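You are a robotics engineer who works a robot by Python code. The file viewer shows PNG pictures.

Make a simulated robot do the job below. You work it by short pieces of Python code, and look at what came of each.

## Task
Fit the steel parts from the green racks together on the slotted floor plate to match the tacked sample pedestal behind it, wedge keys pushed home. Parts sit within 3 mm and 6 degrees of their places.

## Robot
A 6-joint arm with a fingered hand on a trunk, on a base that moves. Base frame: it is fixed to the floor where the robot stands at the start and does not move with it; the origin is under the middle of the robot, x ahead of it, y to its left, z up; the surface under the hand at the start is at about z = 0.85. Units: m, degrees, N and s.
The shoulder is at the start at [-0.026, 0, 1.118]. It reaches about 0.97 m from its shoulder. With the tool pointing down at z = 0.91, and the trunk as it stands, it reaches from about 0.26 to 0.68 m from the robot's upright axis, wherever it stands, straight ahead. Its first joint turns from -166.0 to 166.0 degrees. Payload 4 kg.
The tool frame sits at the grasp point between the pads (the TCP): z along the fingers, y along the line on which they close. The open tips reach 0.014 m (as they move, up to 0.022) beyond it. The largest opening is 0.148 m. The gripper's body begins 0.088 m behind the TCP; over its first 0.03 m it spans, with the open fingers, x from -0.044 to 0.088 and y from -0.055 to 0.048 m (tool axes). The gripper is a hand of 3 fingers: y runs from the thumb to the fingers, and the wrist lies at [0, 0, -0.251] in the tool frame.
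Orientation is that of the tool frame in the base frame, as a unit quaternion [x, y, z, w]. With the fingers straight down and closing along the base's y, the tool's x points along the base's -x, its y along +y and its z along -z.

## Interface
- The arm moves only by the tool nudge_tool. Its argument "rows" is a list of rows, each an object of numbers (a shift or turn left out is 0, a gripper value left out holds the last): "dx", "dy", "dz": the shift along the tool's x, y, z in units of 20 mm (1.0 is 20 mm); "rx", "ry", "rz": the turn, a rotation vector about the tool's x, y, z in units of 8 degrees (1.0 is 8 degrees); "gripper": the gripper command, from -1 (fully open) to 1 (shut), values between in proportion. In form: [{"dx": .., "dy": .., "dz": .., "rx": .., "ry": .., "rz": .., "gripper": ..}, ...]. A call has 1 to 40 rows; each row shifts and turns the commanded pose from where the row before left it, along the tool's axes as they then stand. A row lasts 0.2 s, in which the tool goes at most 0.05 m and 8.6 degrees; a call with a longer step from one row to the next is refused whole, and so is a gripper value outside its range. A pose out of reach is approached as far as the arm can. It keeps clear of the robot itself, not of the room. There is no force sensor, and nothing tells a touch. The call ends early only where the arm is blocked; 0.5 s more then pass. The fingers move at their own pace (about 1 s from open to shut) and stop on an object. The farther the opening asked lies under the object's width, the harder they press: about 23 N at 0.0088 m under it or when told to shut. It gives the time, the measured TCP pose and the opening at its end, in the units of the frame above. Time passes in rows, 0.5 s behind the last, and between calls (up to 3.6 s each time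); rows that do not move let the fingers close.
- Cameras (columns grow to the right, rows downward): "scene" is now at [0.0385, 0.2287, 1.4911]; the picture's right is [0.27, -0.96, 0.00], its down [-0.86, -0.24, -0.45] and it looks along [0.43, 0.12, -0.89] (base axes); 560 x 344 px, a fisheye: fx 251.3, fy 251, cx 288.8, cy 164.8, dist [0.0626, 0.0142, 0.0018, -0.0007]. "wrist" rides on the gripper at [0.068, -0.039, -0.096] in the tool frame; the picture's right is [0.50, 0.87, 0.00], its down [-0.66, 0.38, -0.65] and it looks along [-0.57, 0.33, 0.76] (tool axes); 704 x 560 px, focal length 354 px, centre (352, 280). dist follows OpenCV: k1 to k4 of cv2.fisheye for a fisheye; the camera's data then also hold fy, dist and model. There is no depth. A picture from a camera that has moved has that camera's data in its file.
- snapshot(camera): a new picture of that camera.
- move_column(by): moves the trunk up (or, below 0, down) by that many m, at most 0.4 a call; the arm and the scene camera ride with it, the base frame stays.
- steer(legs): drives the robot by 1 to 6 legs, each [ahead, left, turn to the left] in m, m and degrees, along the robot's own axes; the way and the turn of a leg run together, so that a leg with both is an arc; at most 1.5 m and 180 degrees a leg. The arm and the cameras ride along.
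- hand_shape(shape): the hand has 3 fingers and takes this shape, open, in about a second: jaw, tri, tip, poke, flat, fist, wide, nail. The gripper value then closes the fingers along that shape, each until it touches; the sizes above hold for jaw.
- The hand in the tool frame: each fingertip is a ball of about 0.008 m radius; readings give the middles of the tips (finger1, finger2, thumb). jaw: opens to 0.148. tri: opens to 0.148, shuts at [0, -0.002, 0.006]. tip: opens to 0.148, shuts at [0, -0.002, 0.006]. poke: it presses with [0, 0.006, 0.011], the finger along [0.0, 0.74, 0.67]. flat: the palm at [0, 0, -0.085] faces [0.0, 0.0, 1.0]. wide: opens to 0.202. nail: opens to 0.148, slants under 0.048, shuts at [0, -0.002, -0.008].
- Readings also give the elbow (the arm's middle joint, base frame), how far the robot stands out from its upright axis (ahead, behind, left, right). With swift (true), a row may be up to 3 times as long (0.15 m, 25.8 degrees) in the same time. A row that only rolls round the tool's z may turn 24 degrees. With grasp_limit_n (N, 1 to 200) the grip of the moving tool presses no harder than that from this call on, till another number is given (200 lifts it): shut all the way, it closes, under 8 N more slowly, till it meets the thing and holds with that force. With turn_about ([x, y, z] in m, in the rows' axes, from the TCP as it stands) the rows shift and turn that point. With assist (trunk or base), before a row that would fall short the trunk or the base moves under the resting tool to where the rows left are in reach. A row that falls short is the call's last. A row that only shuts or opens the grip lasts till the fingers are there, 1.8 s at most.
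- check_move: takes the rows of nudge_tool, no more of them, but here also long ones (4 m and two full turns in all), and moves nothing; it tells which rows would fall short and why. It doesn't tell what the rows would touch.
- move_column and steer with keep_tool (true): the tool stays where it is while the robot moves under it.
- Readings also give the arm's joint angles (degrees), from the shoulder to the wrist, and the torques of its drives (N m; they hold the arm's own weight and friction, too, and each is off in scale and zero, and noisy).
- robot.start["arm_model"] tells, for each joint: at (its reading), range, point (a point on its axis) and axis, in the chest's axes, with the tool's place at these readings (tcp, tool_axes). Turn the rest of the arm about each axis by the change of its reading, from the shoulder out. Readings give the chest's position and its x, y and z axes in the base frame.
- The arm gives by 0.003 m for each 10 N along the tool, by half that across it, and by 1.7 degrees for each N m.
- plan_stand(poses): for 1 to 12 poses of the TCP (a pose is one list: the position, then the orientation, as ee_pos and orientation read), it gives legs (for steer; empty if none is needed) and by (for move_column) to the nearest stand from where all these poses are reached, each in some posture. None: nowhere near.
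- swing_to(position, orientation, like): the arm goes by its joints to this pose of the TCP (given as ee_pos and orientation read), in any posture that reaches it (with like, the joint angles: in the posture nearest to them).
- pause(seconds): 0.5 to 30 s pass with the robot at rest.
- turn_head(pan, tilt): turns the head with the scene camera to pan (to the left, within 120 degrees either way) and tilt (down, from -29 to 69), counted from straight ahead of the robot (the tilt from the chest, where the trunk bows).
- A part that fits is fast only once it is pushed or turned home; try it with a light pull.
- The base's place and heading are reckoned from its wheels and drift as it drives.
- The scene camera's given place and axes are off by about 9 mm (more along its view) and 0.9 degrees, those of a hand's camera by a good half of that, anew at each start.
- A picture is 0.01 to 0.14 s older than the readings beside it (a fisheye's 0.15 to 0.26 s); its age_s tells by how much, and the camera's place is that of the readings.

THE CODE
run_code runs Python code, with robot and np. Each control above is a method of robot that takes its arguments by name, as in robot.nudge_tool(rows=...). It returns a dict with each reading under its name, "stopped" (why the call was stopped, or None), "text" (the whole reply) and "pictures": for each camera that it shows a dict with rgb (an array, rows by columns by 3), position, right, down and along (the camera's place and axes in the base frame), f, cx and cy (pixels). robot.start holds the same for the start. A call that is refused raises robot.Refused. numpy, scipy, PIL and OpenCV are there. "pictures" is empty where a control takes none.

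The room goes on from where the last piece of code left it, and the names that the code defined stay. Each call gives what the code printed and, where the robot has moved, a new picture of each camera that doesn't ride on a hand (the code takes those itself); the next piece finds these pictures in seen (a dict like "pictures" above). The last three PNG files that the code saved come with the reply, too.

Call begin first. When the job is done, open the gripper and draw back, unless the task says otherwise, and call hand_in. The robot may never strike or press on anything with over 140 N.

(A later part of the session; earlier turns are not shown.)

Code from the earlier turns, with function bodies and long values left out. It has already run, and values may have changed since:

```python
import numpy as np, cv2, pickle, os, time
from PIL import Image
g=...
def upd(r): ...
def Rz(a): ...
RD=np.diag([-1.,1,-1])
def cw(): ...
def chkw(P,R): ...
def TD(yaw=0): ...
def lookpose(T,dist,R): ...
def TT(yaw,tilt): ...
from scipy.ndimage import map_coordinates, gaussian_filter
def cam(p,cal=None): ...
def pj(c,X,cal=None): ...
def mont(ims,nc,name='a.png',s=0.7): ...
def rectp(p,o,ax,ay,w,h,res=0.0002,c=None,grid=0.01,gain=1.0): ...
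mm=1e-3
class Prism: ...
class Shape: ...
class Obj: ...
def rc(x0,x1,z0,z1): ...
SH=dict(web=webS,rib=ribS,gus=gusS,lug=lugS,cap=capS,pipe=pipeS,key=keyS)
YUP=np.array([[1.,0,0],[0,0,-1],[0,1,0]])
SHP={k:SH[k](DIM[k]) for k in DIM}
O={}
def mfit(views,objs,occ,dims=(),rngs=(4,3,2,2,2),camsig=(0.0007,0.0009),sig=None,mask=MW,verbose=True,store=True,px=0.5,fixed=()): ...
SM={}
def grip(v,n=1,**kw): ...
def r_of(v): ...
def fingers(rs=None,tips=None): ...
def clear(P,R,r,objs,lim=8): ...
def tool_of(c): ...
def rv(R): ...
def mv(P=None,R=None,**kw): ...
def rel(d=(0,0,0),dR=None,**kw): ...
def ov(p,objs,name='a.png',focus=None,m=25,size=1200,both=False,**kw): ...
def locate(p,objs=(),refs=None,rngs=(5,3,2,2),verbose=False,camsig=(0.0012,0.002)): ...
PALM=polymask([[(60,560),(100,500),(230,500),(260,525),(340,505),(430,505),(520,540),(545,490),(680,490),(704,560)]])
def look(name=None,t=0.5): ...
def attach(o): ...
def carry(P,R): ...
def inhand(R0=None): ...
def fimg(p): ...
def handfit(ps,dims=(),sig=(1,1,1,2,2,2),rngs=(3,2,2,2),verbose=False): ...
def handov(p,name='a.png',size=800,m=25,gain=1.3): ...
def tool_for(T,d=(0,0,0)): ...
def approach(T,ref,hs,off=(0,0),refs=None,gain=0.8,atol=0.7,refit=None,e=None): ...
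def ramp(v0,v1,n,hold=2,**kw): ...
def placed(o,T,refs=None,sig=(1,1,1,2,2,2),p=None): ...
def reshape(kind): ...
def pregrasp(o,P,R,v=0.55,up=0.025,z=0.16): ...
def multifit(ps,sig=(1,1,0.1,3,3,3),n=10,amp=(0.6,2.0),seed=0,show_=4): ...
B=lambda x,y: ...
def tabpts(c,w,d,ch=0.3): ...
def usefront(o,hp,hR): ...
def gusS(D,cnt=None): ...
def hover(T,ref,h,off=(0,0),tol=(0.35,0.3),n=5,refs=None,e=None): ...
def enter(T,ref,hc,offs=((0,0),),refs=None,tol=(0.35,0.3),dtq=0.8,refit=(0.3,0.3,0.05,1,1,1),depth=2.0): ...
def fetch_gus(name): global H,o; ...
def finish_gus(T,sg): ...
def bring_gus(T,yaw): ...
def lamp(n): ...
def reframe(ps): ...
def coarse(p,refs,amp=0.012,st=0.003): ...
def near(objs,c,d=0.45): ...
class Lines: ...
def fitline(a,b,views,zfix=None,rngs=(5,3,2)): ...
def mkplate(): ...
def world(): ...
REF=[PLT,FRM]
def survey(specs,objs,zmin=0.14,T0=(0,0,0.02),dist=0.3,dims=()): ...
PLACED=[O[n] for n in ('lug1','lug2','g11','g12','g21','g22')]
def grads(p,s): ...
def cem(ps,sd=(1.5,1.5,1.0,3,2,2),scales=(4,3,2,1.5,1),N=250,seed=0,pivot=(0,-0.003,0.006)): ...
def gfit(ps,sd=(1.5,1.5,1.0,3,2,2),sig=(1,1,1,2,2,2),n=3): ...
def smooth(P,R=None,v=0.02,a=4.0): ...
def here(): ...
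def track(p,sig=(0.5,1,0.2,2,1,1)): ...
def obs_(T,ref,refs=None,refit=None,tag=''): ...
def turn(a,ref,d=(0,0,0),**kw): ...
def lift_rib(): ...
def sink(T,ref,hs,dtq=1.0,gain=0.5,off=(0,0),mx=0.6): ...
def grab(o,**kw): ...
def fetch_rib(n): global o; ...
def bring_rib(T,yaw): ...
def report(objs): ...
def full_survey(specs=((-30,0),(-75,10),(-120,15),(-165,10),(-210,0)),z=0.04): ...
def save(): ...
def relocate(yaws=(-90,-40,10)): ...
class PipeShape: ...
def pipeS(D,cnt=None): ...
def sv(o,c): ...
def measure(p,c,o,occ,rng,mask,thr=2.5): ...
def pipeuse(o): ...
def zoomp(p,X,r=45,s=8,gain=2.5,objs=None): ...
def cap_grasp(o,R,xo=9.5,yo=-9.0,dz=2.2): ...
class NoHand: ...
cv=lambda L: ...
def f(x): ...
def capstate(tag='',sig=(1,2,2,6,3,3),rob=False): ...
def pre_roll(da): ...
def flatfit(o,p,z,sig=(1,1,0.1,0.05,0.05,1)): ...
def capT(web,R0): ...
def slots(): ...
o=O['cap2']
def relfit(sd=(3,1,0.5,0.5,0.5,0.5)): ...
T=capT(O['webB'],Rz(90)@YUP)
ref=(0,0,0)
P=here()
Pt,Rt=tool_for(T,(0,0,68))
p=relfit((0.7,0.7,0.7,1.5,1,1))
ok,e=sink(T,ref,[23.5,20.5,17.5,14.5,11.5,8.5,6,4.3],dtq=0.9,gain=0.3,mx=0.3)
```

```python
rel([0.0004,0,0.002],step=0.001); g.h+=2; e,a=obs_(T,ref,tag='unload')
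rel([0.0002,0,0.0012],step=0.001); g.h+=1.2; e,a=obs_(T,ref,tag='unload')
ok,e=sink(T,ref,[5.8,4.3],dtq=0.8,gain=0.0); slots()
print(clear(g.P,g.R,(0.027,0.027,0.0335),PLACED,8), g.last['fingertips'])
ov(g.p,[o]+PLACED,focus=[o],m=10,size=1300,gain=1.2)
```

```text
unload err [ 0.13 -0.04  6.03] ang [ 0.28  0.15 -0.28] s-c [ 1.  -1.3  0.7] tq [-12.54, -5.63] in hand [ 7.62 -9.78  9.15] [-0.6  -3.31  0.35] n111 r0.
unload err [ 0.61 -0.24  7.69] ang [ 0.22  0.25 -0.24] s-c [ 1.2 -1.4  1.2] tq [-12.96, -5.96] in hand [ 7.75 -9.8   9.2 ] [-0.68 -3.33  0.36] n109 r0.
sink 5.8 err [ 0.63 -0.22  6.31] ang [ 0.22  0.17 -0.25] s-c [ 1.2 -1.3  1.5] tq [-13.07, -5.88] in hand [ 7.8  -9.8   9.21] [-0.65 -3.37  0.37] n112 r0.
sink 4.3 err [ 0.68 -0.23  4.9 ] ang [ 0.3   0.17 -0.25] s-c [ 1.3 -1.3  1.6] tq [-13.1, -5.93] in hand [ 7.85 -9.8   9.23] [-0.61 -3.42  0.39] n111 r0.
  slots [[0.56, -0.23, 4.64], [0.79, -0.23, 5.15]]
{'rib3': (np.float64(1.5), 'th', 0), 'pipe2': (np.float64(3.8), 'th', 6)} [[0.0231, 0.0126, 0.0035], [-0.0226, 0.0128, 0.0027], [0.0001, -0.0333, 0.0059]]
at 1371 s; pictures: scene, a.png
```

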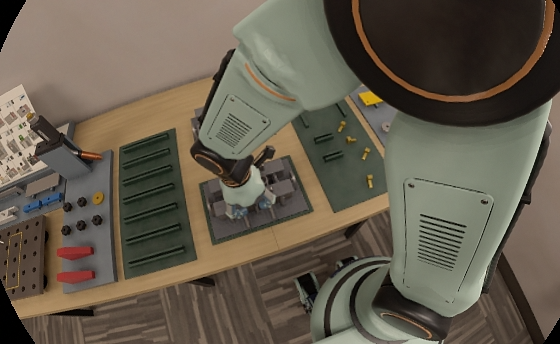

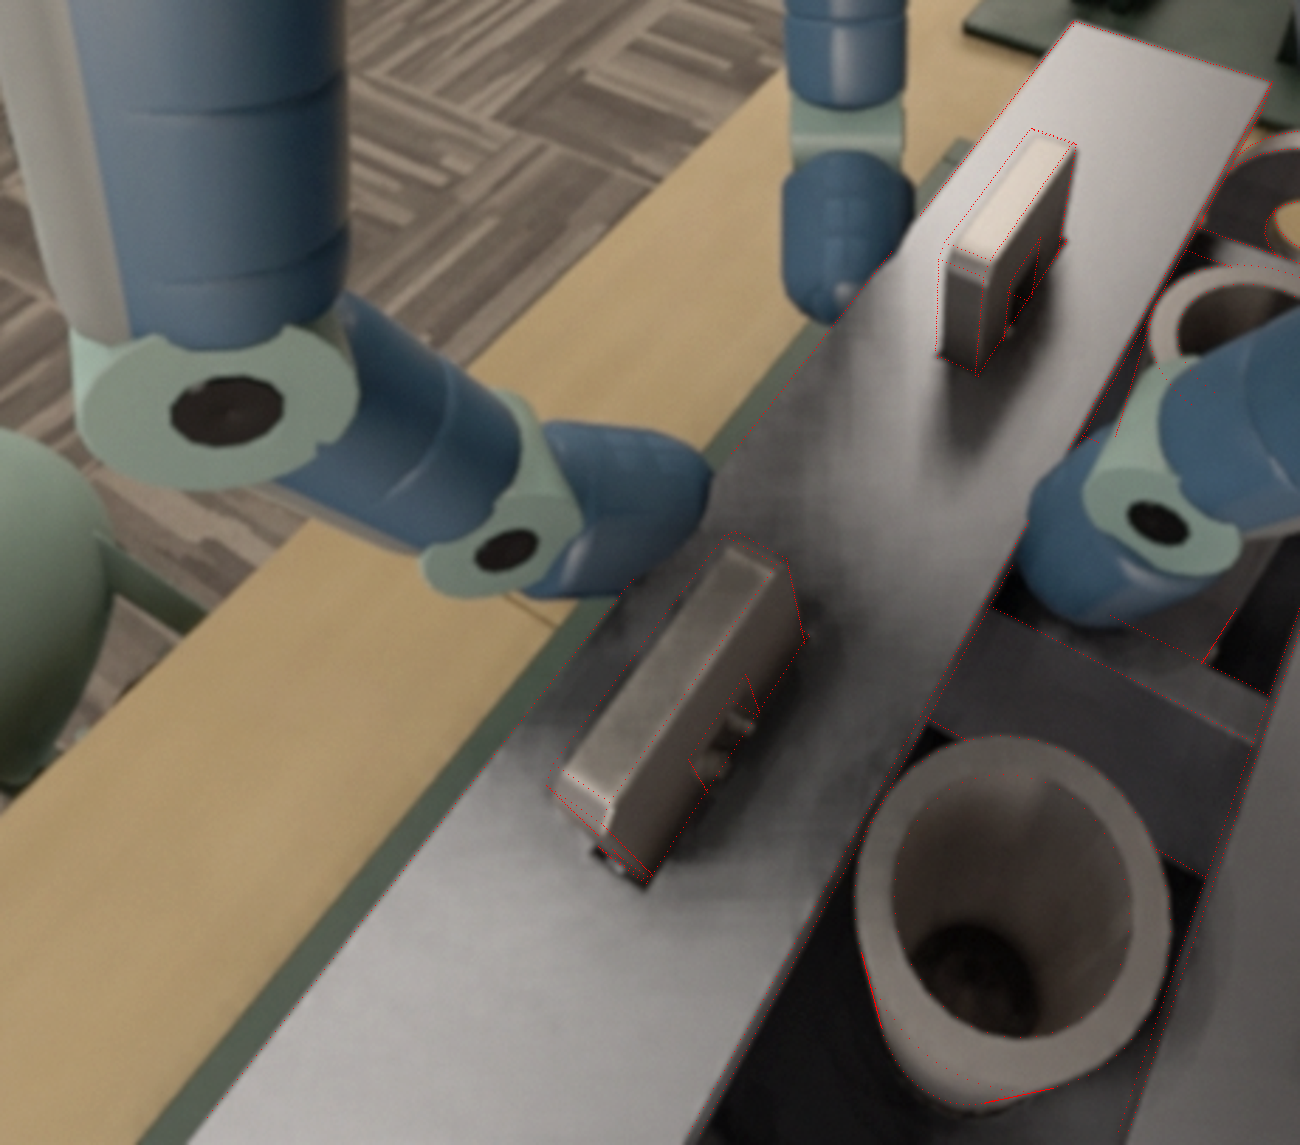

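```python
ok,e=sink(T,ref,[2.8],dtq=0.8,gain=0.0)
r=ramp(0.40,0.14,12); print(r['gripper_width'],r['fingertips'])
p=placed(o,T,refs=g.refs,sig=(1,1,1.5,1,1,1))
ov(g.p,[o]+PLACED,'b.png',focus=[o],m=10,size=1000,gain=1.2)
print(clear(g.P,g.R,r_of(0.14),PLACED+[o],8))
rel([0,0,0.01],step=0.002); rel([0,0,0.04],step=0.008); rel([0,0,0.05],step=0.02)
PLACED.append(o); g.refs=REF+PLACED; save()
vs=full_survey(specs=((90,0),(45,10),(0,15),(-45,10),(-90,0),(-135,10),(-180,15)))
ov(vs[2],PLACED,'a.png',focus=PLACED,m=20,size=1300,gain=1.3)
```

```text
sink 2.8 err [ 0.61 -0.12  2.91] ang [ 0.35  0.18 -0.28] s-c [ 1.2 -1.2  1.2] tq [-13.07, -5.77] in hand [ 7.85 -9.78  9.31] [-0.69 -3.49  0.4 ] n112 r0.
0.0655 [[0.0353, 0.02, 0.0063], [-0.0336, 0.0205, 0.0058], [0.0002, -0.0416, 0.006]]
cap2 -> cap off [ 0.09 -0.8   0.44] ang [ 0.07 -0.39 -0.18] (125, 0.18273767777928857) sd [0.08 0.09 0.2 ]
{'rib3': (np.float64(0.2), 'th', 0), 'pipe2': (np.float64(4.3), 'th', 4), 'cap1': (np.float64(7.7), 'th', 5), 'cap2': (np.float64(2.9), 'f1', 0)}
lug1   [  0.4 116.1   0.6] [ 0.1  0.2 -1.3] 573 0.24
lug2   [   0.5 -115.8    0.6] [-0.2  0.1 -0.7] 572 0.27
g11    [55.5 35.   0.4] [-0.2  0.   0.5] 313 0.24
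g12    [ 55.5 -35.4   0.5] [-0.2  0.2  1.2] 294 0.25
g21    [-55.5  34.9   0.2] [-0.8 -0.6 -1.2] 467 0.18
g22    [-55.5 -34.7   0.2] [-0.2 -0.5 -0.3] 416 0.17
webA   [35.2  0.6 -0. ] [ 0.  -0.2  0.1] 741 0.28
webB   [-34.7  -0.3   0.1] [-0.  -0.1  0.1] 787 0.34
rib1   [ 0.1 69.5  0.3] [-0.5  0.1  0. ] 324 0.31
rib2   [  0.4 -69.1   0.1] [ 0.9 -0.1  0. ] 310 0.3
rib3   [0.5 0.8 0.4] [ 0.9 -0.3  0.4] 333 0.29
pipe2  [-0.4 35.1 -4.6] [-0.   0.3  0. ] 908 0.19
pipe1  [ -0.8 -34.9  -4.7] [-0.2  0.5  0. ] 910 0.23
cap1   [34.6  0.7 60.5] [-0.   0.7  0.1] 1057 0.22
cap2   [-34.4  -0.3  60.7] [ 0.  -0.4  0. ] 1073 0.22
at 1398 s; pictures: scene, b.png, a.png
```

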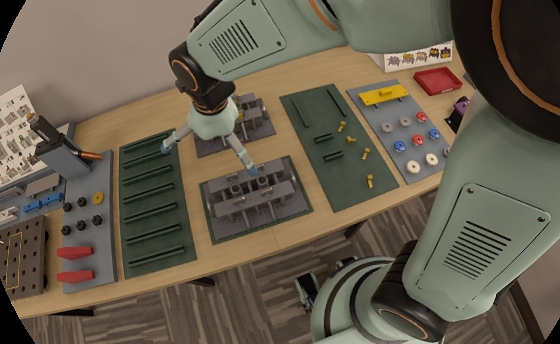

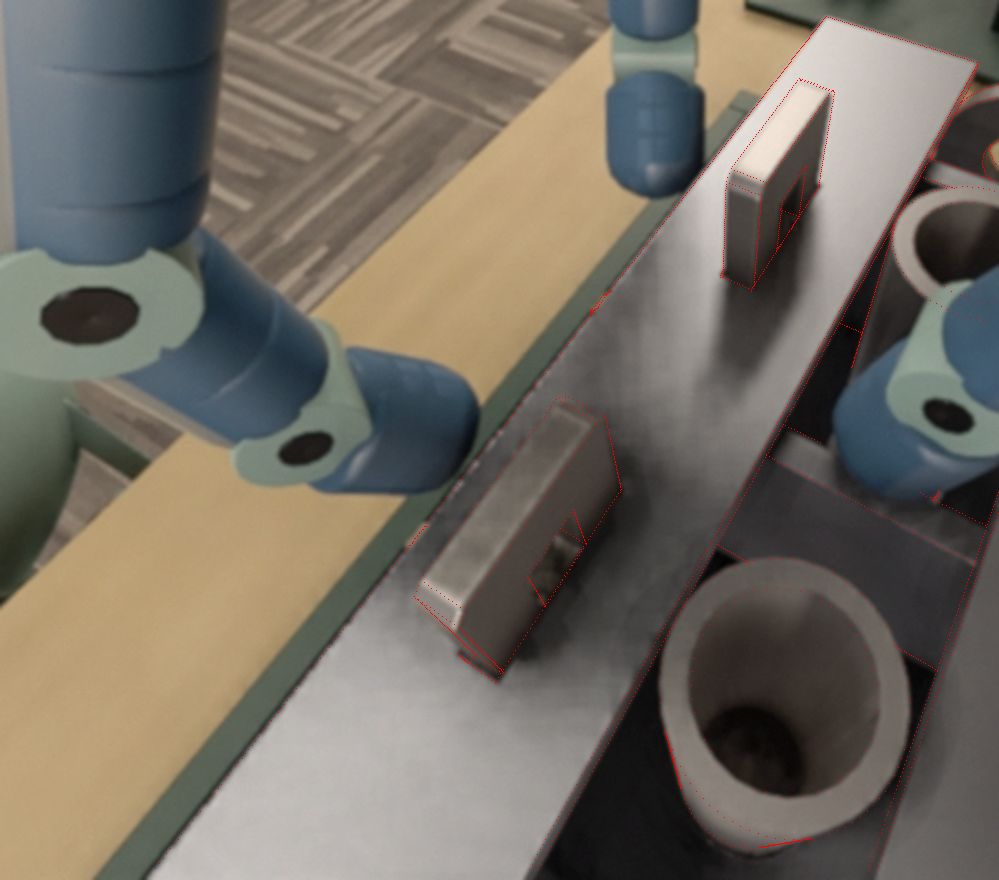

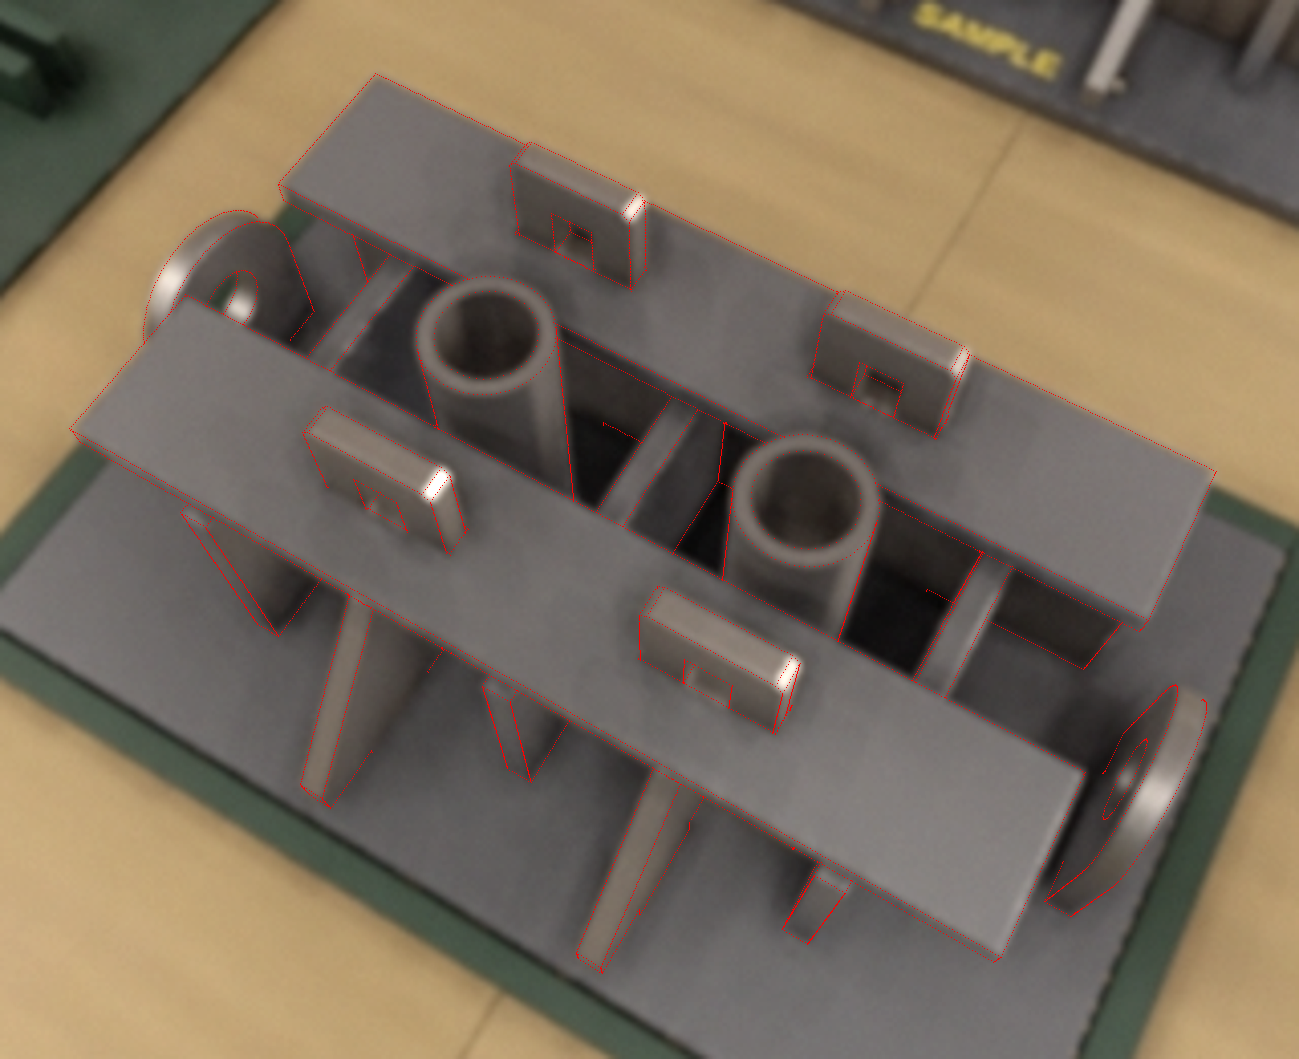

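```python
save()
rel([0,0,max(0,0.2-here()[2])])
sv_=[]
for c0,yaw,tilt,d in (((0.27,0.0,0.075),-130,0,0.2),((0.27,0.0,0.075),-85,0,0.2),((0.27,0.0,0.075),-33,-5,0.2),((0.27,0.0,0.075),20,0,0.2)):
    R=TT(yaw,tilt); P,R=lookpose(c0,d,R)
    t=chkw(P,R); print(yaw,np.round(P*1000),t[:60])
    if not t.startswith('every'): continue
    cl=clear(P,R,0.11,world(),25); print(cl)
    assert P[2]>0.12,P
    mv(P,R,astep=8); p=look(t=0.8); locate(p,[],list(SM.values())); sv_.append(p)
ks=[SM[k] for k in SM if k.startswith('key')]
ims=[cv2.resize(ov(p,[],None,focus=ks,m=40,size=750),(750,600)) for p in sv_]; mont(ims,2,'a.png',1)
```

```text
-130 [281.  52. 130.] every row is in reach
fingertips at the last pose, as now be
{}
-85 [241.  44. 130.] every row is in reach
fingertips at the last pose, as now be
{}
-33 [213.   5. 125.] every row is in reach
fingertips at the last pose, as now be
{}
20 [235. -39. 130.] every row is in reach
fingertips at the last pose, as now be
{}
at 1408 s; pictures: scene, a.png
```

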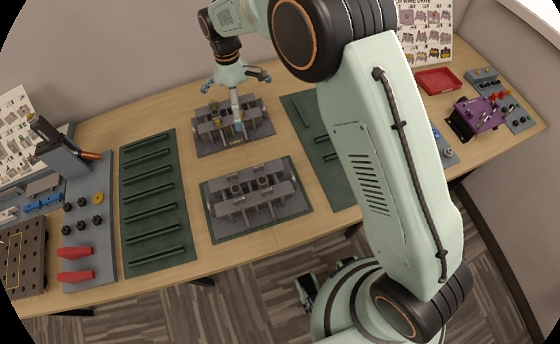

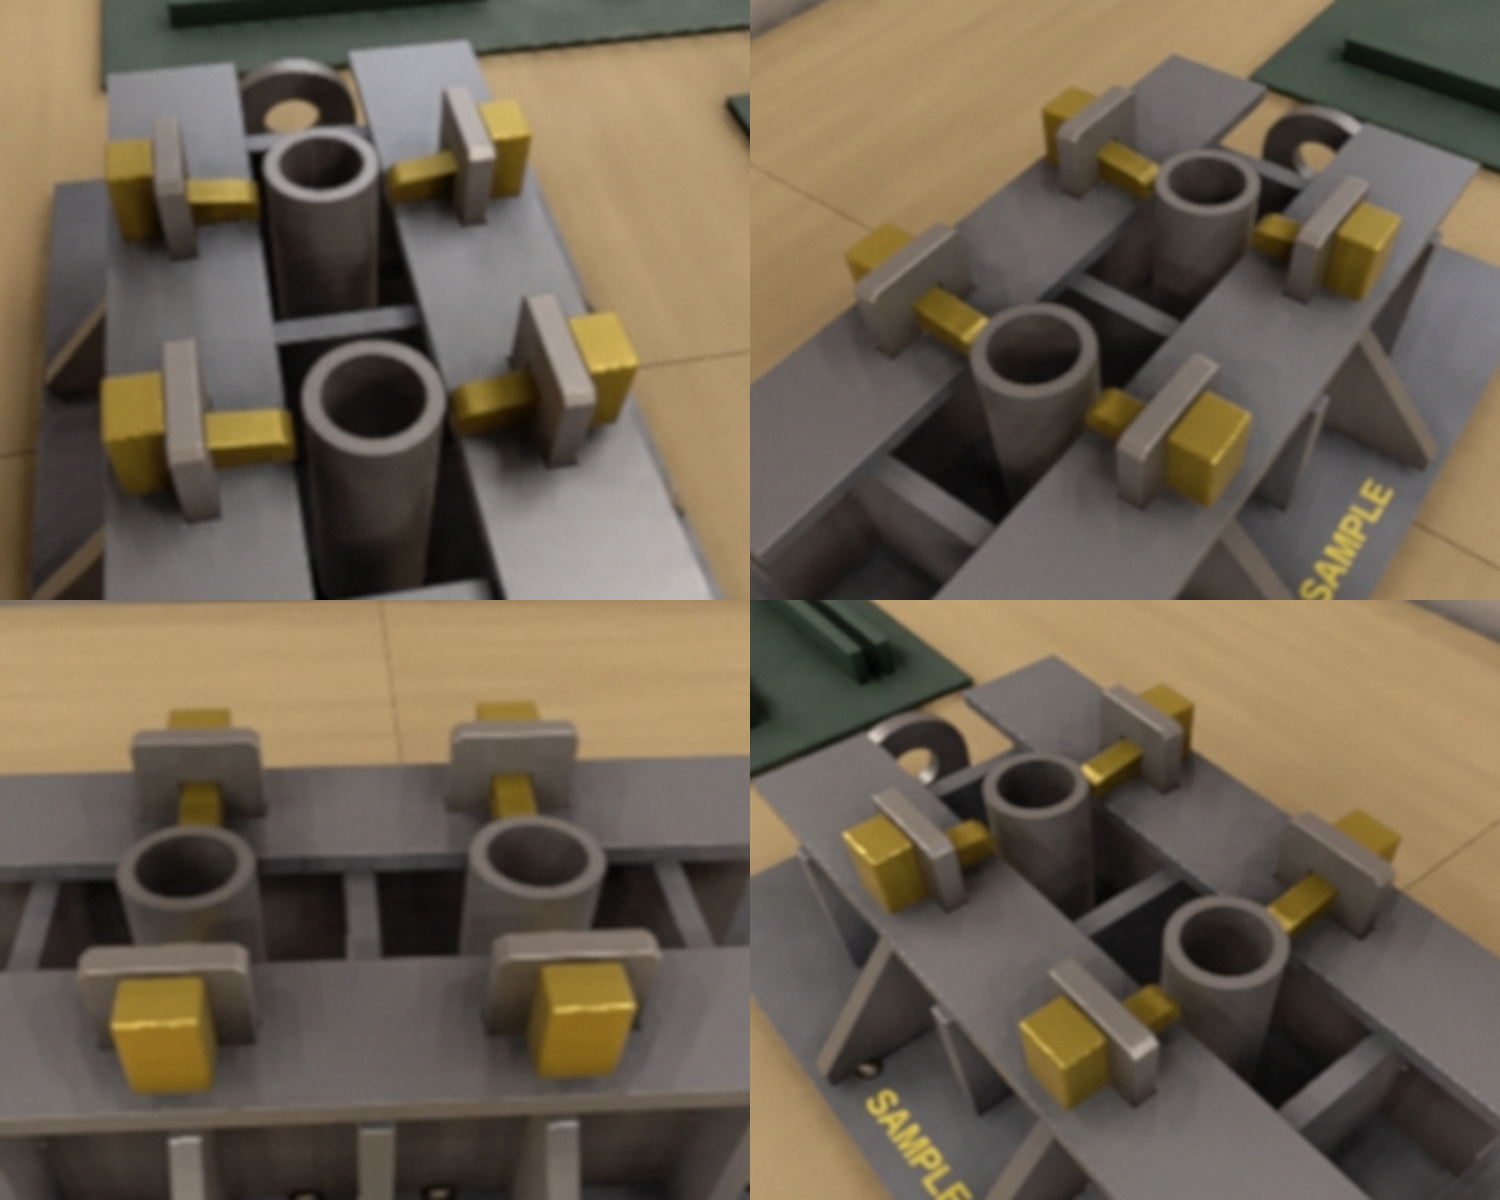

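```python
g.sampleviews=sv_
rel([0,0,0.06]); mv([0.0,0.0,0.19],TD(-33),astep=8)
hv=[]
for c0,yaw,tilt,d in (((-0.02,0.0,0.075),-33,-22,0.22),((-0.02,0.0,0.075),-33,-8,0.19),((0.02,0.0,0.075),-213,-22,0.22),((0.02,0.0,0.075),-213,-8,0.19)):
    R=TT(yaw,tilt); P,R=lookpose(c0,d,R)
    if yaw==-213 and len(hv)==2: mv([0,0,0.19],TD(-123),astep=8); mv([0.03,0,0.19],TD(-200),astep=8)
    t=chkw(P,R); print(yaw,np.round(P*1000),t[:60])
    if not t.startswith('every'): continue
    C,Rr=fingers(0.11); X=C@R.T+P; print('lowest finger',(X[:,2]-Rr).min().round(3),clear(P,R,0.11,world(),25))
    assert (X[:,2]-Rr).min()>0.05 and not clear(P,R,0.11,world(),10)
    mv(P,R,astep=8); p=look(t=0.8); locate(p,[],g.refs); hv.append(p)
ims=[]
for p in hv:
    row=[]
    sg=np.sign(cam(p)[0][0])
    for u in (sg*0.038,-sg*0.032):
        for v in (0.035,-0.035):
            row.append(rectp(p,[u,v,0.075],[0,sg,0],[0,0,1],(-0.016,0.016),(-0.016,0.018),res=0.0001,grid=0.005,gain=1.8)[:340,:320])
    ims.append(np.hstack(row))
Image.fromarray(np.vstack(ims)).save('a.png')
```

```text
-33 [-107.    7.  115.] would fall short: row 2 (row 2: joint 3 at its end (1 is at 
-33 [-72.   5. 115.] every row is in reach
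fingertips at the last pose, as now be
lowest finger 0.094 {}
-213 [107.  -7. 115.] every row is in reach
fingertips at the last pose, as now be
lowest finger 0.081 {}
-213 [ 72.  -5. 115.] every row is in reach
fingertips at the last pose, as now be
lowest finger 0.094 {}
at 1426 s; pictures: scene, a.png
```

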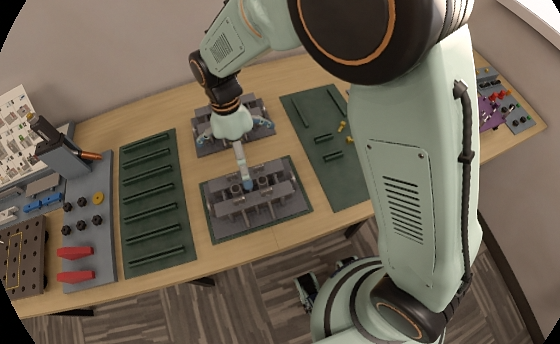

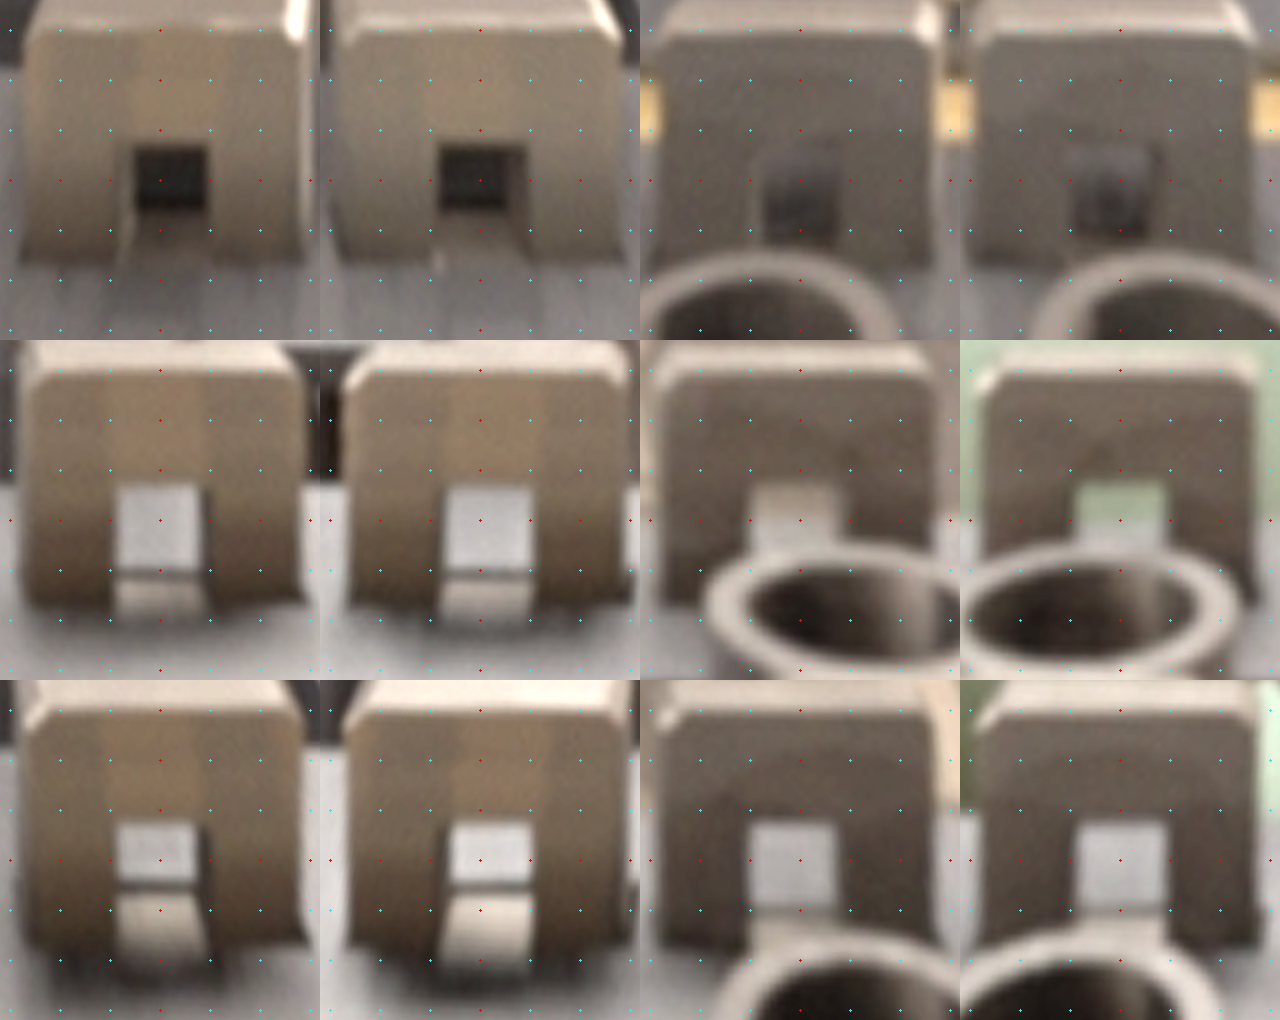

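```python
rel([0,0,0.06]); mv([0.03,-0.05,0.19],TD(-123),astep=8); mv([0.06,-0.2,0.17],TD(-40),astep=8)
upd(robot.hand_shape(shape='jaw')); grip(0.6)
def key_grasp(o,k=0):
    yaw=np.degrees(np.arctan2(o.R[1,0],o.R[0,0]))-90+360*k; R=TD(yaw)
    return o.p-R@np.array([0,3.25,18.5])*mm,R,yaw
for nm in ('key1','key2','key3','key4'):
    q=O[nm]; q.p[2]=-0.0027; P,R,yaw=key_grasp(q); print(nm,np.round(P*1000,1),yaw,clear(P,R,r_of(0.6),world(),8))
o=O['key4']; P,R,yaw=key_grasp(o)
p=pregrasp(o,P,R,v=0.6,up=0.024,z=0.12)
print(g.last['fingertips'], np.round((o.p-g.P)@g.R*1000,1),g.last['joint angles'])
ov(p,[o],focus=[o],m=70,size=750,both=True)
```

```text
key1 [ -68.1 -324.8   15.8] 75.91259524555682 {'key1': (np.float64(7.3), 'th', 0)}
key2 [  16.2 -362.6   15.8] 40.552943499843224 {'key2': (np.float64(7.3), 'f1', 0)}
key3 [  74.5 -331.7   15.8] -185.84115332951285 {'key3': (np.float64(7.3), 'th', 0)}
key4 [ 135.4 -339.3   15.8] 37.87068011569899 {'key4': (np.float64(7.3), 'f1', 0)}
clear {}
 servo 0 [-1.  -0.6 -3.3] [-0.05  0.3   0.08] cam shift [-0.4  0.2 -2.1]
 servo 1 [-0.6  0.4 -0.5] [-0.13  0.25  0.08] cam shift [ 0.2  1.4 -1.9]
 servo 0 [-0.2  1.3 -1.9] [-0.05 -0.06 -0.32] cam shift [ 1.8 -0.6  0.1]
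 servo 1 [-0.9 -0.5  1.4] [-0.1   0.27 -0.03] cam shift [ 0.1  0.2 -2.5]
 servo 2 [0.4 0.  0.4] [-0.07  0.33 -0.05] cam shift [ 0.8  0.3 -0.9]
[[0.0204, 0.011, 0.0051], [-0.0193, 0.0107, 0.0064], [0.0003, -0.0231, 0.0065]] [-0.2  3.1 18.1] [16.7, 33.0, 0.0, 102.4, 3.8, 36.8, -148.5]
at 1445 s; pictures: scene, a.png
```

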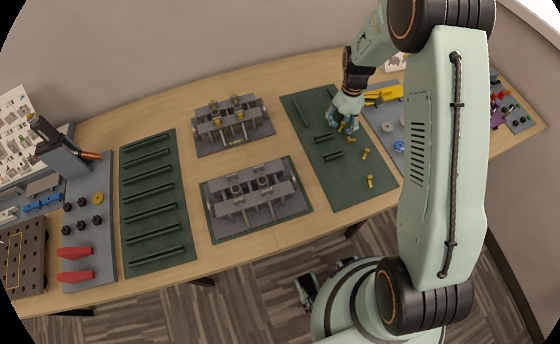

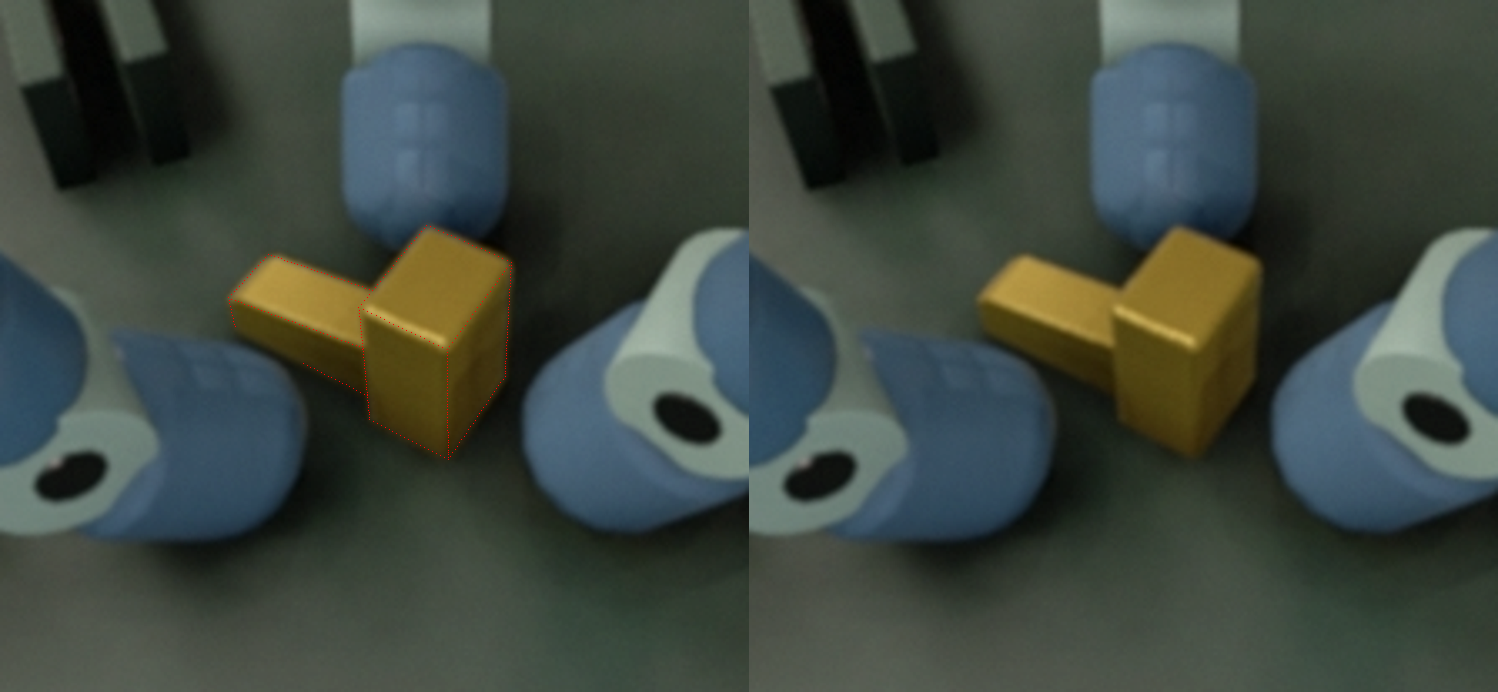

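```python
g.hR0=g.R.T@o.R; attach(o); g.hpre=g.hp.copy()
p=look(); handfit([p],sig=(1,1,0.3,0.5,0.5,1)); print('before',inhand()); g.hpre=g.hp.copy()
r=ramp(0.6,0.80,9); print(r['gripper_width'],r['fingertips'])
p=look(); gfit([p],n=1,sd=(1,1,0.5,2,2,4),sig=(1,1,0.3,2,2,3)); a=handov(p,None,size=400,m=40)
r=ramp(0.80,0.88,3); print(r['gripper_width'],r['fingertips'])
p=look(); gfit([p],n=1,sd=(1,1,0.7,3,3,4),sig=(1,1,0.5,2,2,3)); b=handov(p,None,size=400,m=40)
rel([0,0,0.008],step=0.002)
p=look(); gfit([p],n=2,sd=(1,1,0.7,3,3,4),sig=(1,1,0.5,2,2,3)); c=handov(p,None,size=400,m=40)
mont([cv2.resize(x,(1000,440)) for x in (a,b,c)],1,'a.png',1)
```

```text
before in hand [-0.13  3.03 17.91] [-0.07 -0.01  0.24] n94 r0.18 sd [0.18 0.13 0.25]
0.0204 [[0.009, 0.0062, 0.0025], [-0.0092, 0.0057, 0.0028], [0.0, -0.0142, 0.0038]]
25.0 in hand [-1.34  1.32 17.86] [ 0.62 -0.82  1.52] n33 r0.21 sd [0.44 0.37 0.28]
0.0204 [[0.0075, 0.0049, 0.0022], [-0.009, 0.006, 0.002], [0.0, -0.0142, 0.0038]]
21.9 in hand [-0.72  1.14 17.37] [-1.03  1.35  0.87] n32 r0.36 sd [0.47 0.36 0.43]
24.1 in hand [-0.    1.05 17.35] [-1.19  2.77  0.27] n34 r0.29 sd [0.31 0.32 0.43]
24.0 in hand [-0.05  1.06 17.42] [-1.15  2.77  0.29] n34 r0.29 sd [0.31 0.32 0.43]
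at 1452 s; pictures: scene, a.png
```

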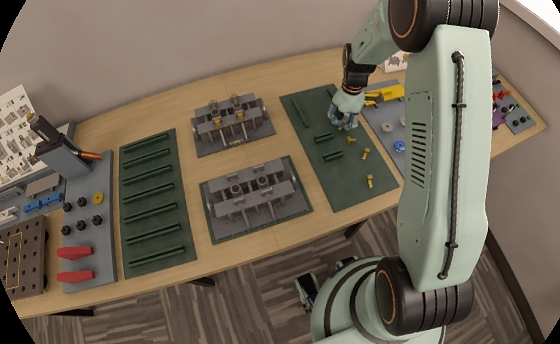

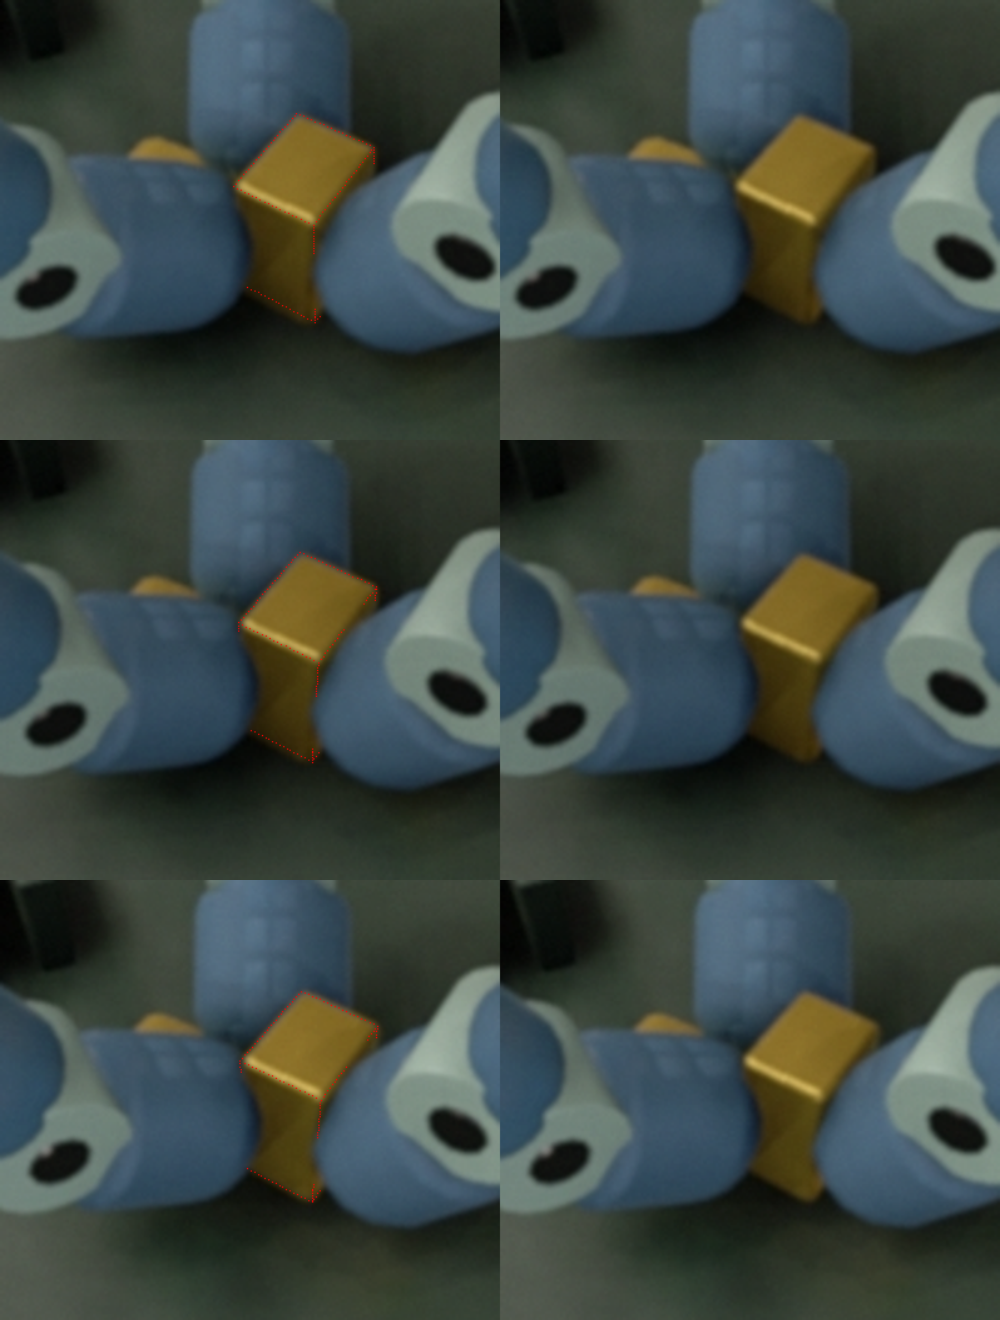

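```python
src='''
def keyS(D,cnt=None):
    return Shape([Prism([rc(-D['hl'],0,0,D['hh'])],D['hw']),Prism([[(0,0),(D['bl'],0),(D['bl'],D['b1']),(0,D['b0'])]],D['bw'])],cnt,sp=1.0)
SH['key']=keyS
def kmask(p):
    C,Rr=fingers(tips=np.array(p['tips'])+[0,0,0.001]); m=np.zeros((560,704),np.uint8); ct=(g.HT,g.HR); a=np.linspace(0,2*np.pi,14,endpoint=False)
    for i,(c_,r) in enumerate(zip(C,Rr)):
        if i//24==1: continue
        d=c_-g.HT; D=np.linalg.norm(d); d/=D; e1=np.cross(d,[0,0.1,1]); e1/=np.linalg.norm(e1); e2=np.cross(d,e1); r=r+0.002
        cv2.fillConvexPoly(m,cv2.convexHull(np.clip(pj(ct,c_+r*(np.cos(a)[:,None]*e1+np.sin(a)[:,None]*e2)),-2000,2000).astype(np.int32)),1)
    im=gaussian_filter(p['rgb'].astype(float),(0.8,0.8,0)); blue=((im[...,2]>im[...,0]*1.12+3)|((im[...,1]>im[...,0]*1.05)&(im[...,1]>110)&(im[...,2]>90)))&(m>0)
    blue=cv2.morphologyEx(blue.astype(np.uint8),cv2.MORPH_CLOSE,np.ones((9,9),np.uint8))
    return (cv2.dilate(blue,cv2.getStructuringElement(cv2.MORPH_ELLIPSE,(5,5)))>0)|PALM
def keyfit(ps,sig=(1,1,0.4,2,2,3),n=6):
    qs=[dict(rgb=p['rgb'],fl=fimg(p),mask=kmask(p)) for p in ps]; multifit(qs,sig=sig,n=n,amp=(0.4,1.5),show_=3); return qs
def ktip():
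    return np.round((g.hp+g.hR@np.array([0.0217,0,0.003]))*1000,2)
'''
open('h30.py','w').write(src); exec(src); reshape('key')
P=here(); smooth([P[0],P[1],0.125],v=0.02)
smooth([0.10,-0.12,0.125],TD(60),v=0.025); ps=[look(t=0.8),look()]
qs=keyfit(ps); print(ktip())
handov(qs[0],'a.png',size=750,m=25)
```

```text
117.3 in hand [-0.69  0.65 17.41] [-2.14  1.75  2.04] n165 r0.26 sd [0.17 0.14 0.25]
117.3 in hand [-0.68  0.63 17.38] [-2.12  1.73  2.07] n164 r0.25 sd [0.17 0.14 0.25]
115.0 in hand [-0.68  0.59 17.4 ] [-1.95  1.78  2.23] n163 r0.25 sd [0.17 0.14 0.25]
[-1.59 22.2  13.57]
at 1459 s; pictures: scene, a.png
```

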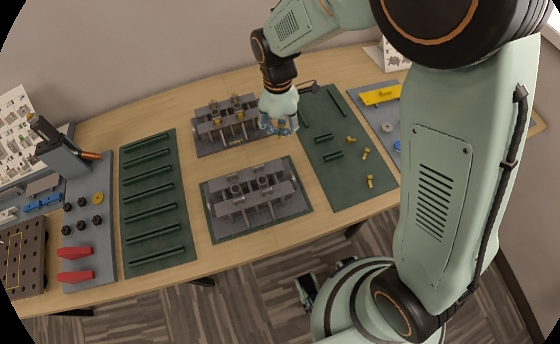

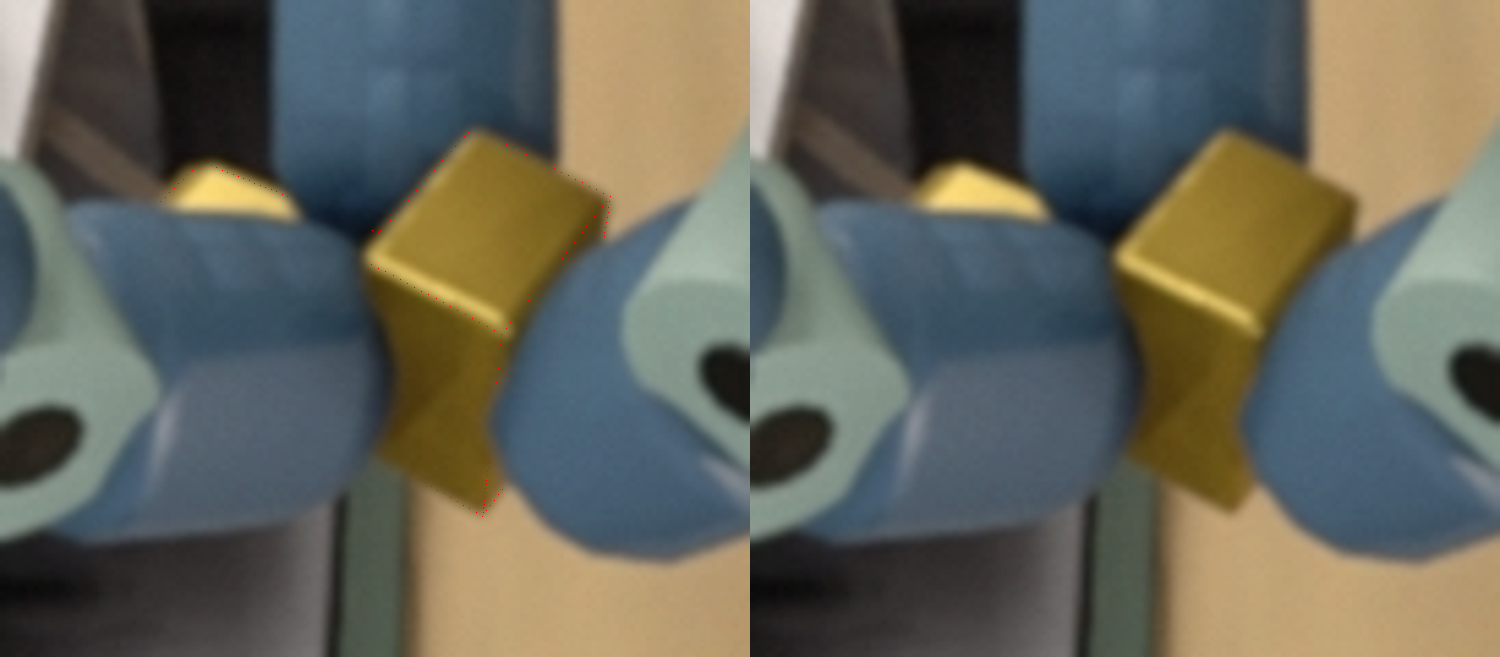

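```python
src='''
def keyT(web,side,name):
    sg=np.sign(web.p[0]); ax=web.R[:,0]*np.sign(web.R[1,0]); n=np.cross(ax,[0,0,1.]); n*=np.sign(n[0])*sg
    c=web.p+ax*side*0.035+web.R[:,2]*0.072+n*0.00305; c[2]=0.0662
    T=Obj(name,SHP['key'],c,Rz(np.degrees(np.arctan2(-n[1],-n[0])))); T.kind='key'; return T
def kerr(T):
    o=g.held; f=lambda x:((o.p+o.R@np.array(x)*mm-T.p)@T.R)*1000
    return f([21.7,0,0]),f([0,0,0]),rv(T.R.T@o.R)
def kobs(T,tag='',sig=(0.4,0.4,0.05,0.7,0.7,1.0),fit=True):
    p=look(); carry(*tool_of(cam(p))); locate(p,[],g.refs); carry(g.P,g.R); o=g.held
    if fit:
        m0=p['mask']; p['mask']=kmask(p); o.sig=sig; p['keep']=True; p['sig']=(1e-6,1e-6)
        mfit([p],[o],near(world(),cam(p)),rngs=(3,2,2,2),verbose=False); del p['sig']; p['keep']=False; attach(o)
    t,h,a=kerr(T); print(tag,'tip',np.round(t,2),'root',np.round(h,2),'ang',np.round(a,1),'s-c',np.round((g.P-cw()[0])*1000,1),'tq',g.last['joint torques'][1:4:2],'hp',np.round(g.hp*1000,2),np.round(rv(g.hR@g.hR0.T),1),o.res[0],round(o.res[1],2))
    return t,h,a
def kgo(T,t,x,y=0,z=2.0,gain=0.8,step=0.002):
    rel(T.R@np.array([x-t[0],(y-t[1])*gain,(z-t[2])*gain])*mm,step=step)
def kview(T,name='a.png',r=70,s=5,gain=1.5):
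    im=zoomp(g.p,T.p+T.R@np.array([-0.004,0,0.008]),r=r,s=s,gain=gain,objs=[o,O['webA'],O['webB']])
    if name: Image.fromarray(im).save(name)
    return im
'''
open('h31.py','w').write(src); exec(src)
hp_,hR_=g.hp.copy(),g.hR.copy()
for k in range(3): handfit(qs,sig=(2,2,3,3,3,3))
print('free depth',inhand()); g.hp,g.hR=hp_,hR_
T=keyT(O['webA'],1,'keyFL'); print(T.p,rv(T.R))
for ins in (8,10,12,14,16):
    Pt,Rt=tool_for(T,T.R@np.array([ins-21.7,0,0.5]))
    print(ins,clear(Pt+[0,0,0.003],Rt,(0.0100,0.0105,0.014),PLACED,6),clear(Pt,Rt,0.019,PLACED,6))
Pt,Rt=tool_for(T,T.R@np.array([-21.7-6,0,40])); smooth(Pt,Rt,v=0.02); print(g.last['joint angles'])
t,h,a=kobs(T,'high')
kgo(T,t,-5,z=12,gain=1,step=0.006); t,h,a=kobs(T,'mid')
kgo(T,t,-3,z=2.5,step=0.003); t,h,a=kobs(T,'low')
kview(T)
```

```text
free depth in hand [-1.03  0.5  17.97] [-0.83  2.01  3.29] n156 r0.22 sd [0.22 0.18 0.34]
[0.038  0.0356 0.0662] [  -0.       -0.     -179.9032]
8 {'webA': (np.float64(-4.5), 'f2', 4)} {'webA': (np.float64(-4.2), 'f2', 1), 'cap1': (np.float64(3.0), 'f1', 0)}
10 {'webA': (np.float64(-6.1), 'f2', 4)} {'webA': (np.float64(-5.7), 'f2', 0), 'cap1': (np.float64(3.0), 'f1', 0)}
12 {'webA': (np.float64(-7.6), 'f2', 3)} {'webA': (np.float64(-6.7), 'f2', 0), 'cap1': (np.float64(3.0), 'f1', 0)}
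14 {'webA': (np.float64(-9.3), 'f2', 3)} {'webA': (np.float64(-6.7), 'f2', 0), 'cap1': (np.float64(3.0), 'f1', 0)}
16 {'webA': (np.float64(-10.3), 'f2', 2)} {'webA': (np.float64(-6.7), 'f2', 0), 'cap1': (np.float64(2.9), 'f1', 0)}
[-29.6, 16.5, 0.0, 110.7, -4.8, 42.7, -150.7]
high tip [-5.08 -0.93 42.75] root [-26.78  -1.14  42.7 ] ang [-0.1 -0.1  0.5] s-c [-0.6 -1.6  1.9] tq [-14.36, -6.81] hp [-0.62  0.16 17.42] [-2.6  2.   1.7] 79 0.39
mid tip [-5.34 -0.19 12.51] root [-27.04  -0.23  12.33] ang [ 1.  -0.5  0.1] s-c [-0.1 -1.2  2.3] tq [-15.66, -6.35] hp [-0.34  0.24 17.41] [-2.7  2.6  2.2] 79 0.36
low tip [-3.22  0.08  4.15] root [-24.93   0.1    3.91] ang [ 1.3 -0.6 -0.1] s-c [ 0.2 -1.3  1.9] tq [-15.24, -6.29] hp [-0.28  0.31 17.4 ] [-2.9  2.9  2.4] 73 0.32
at 1466 s; pictures: scene, a.png
```

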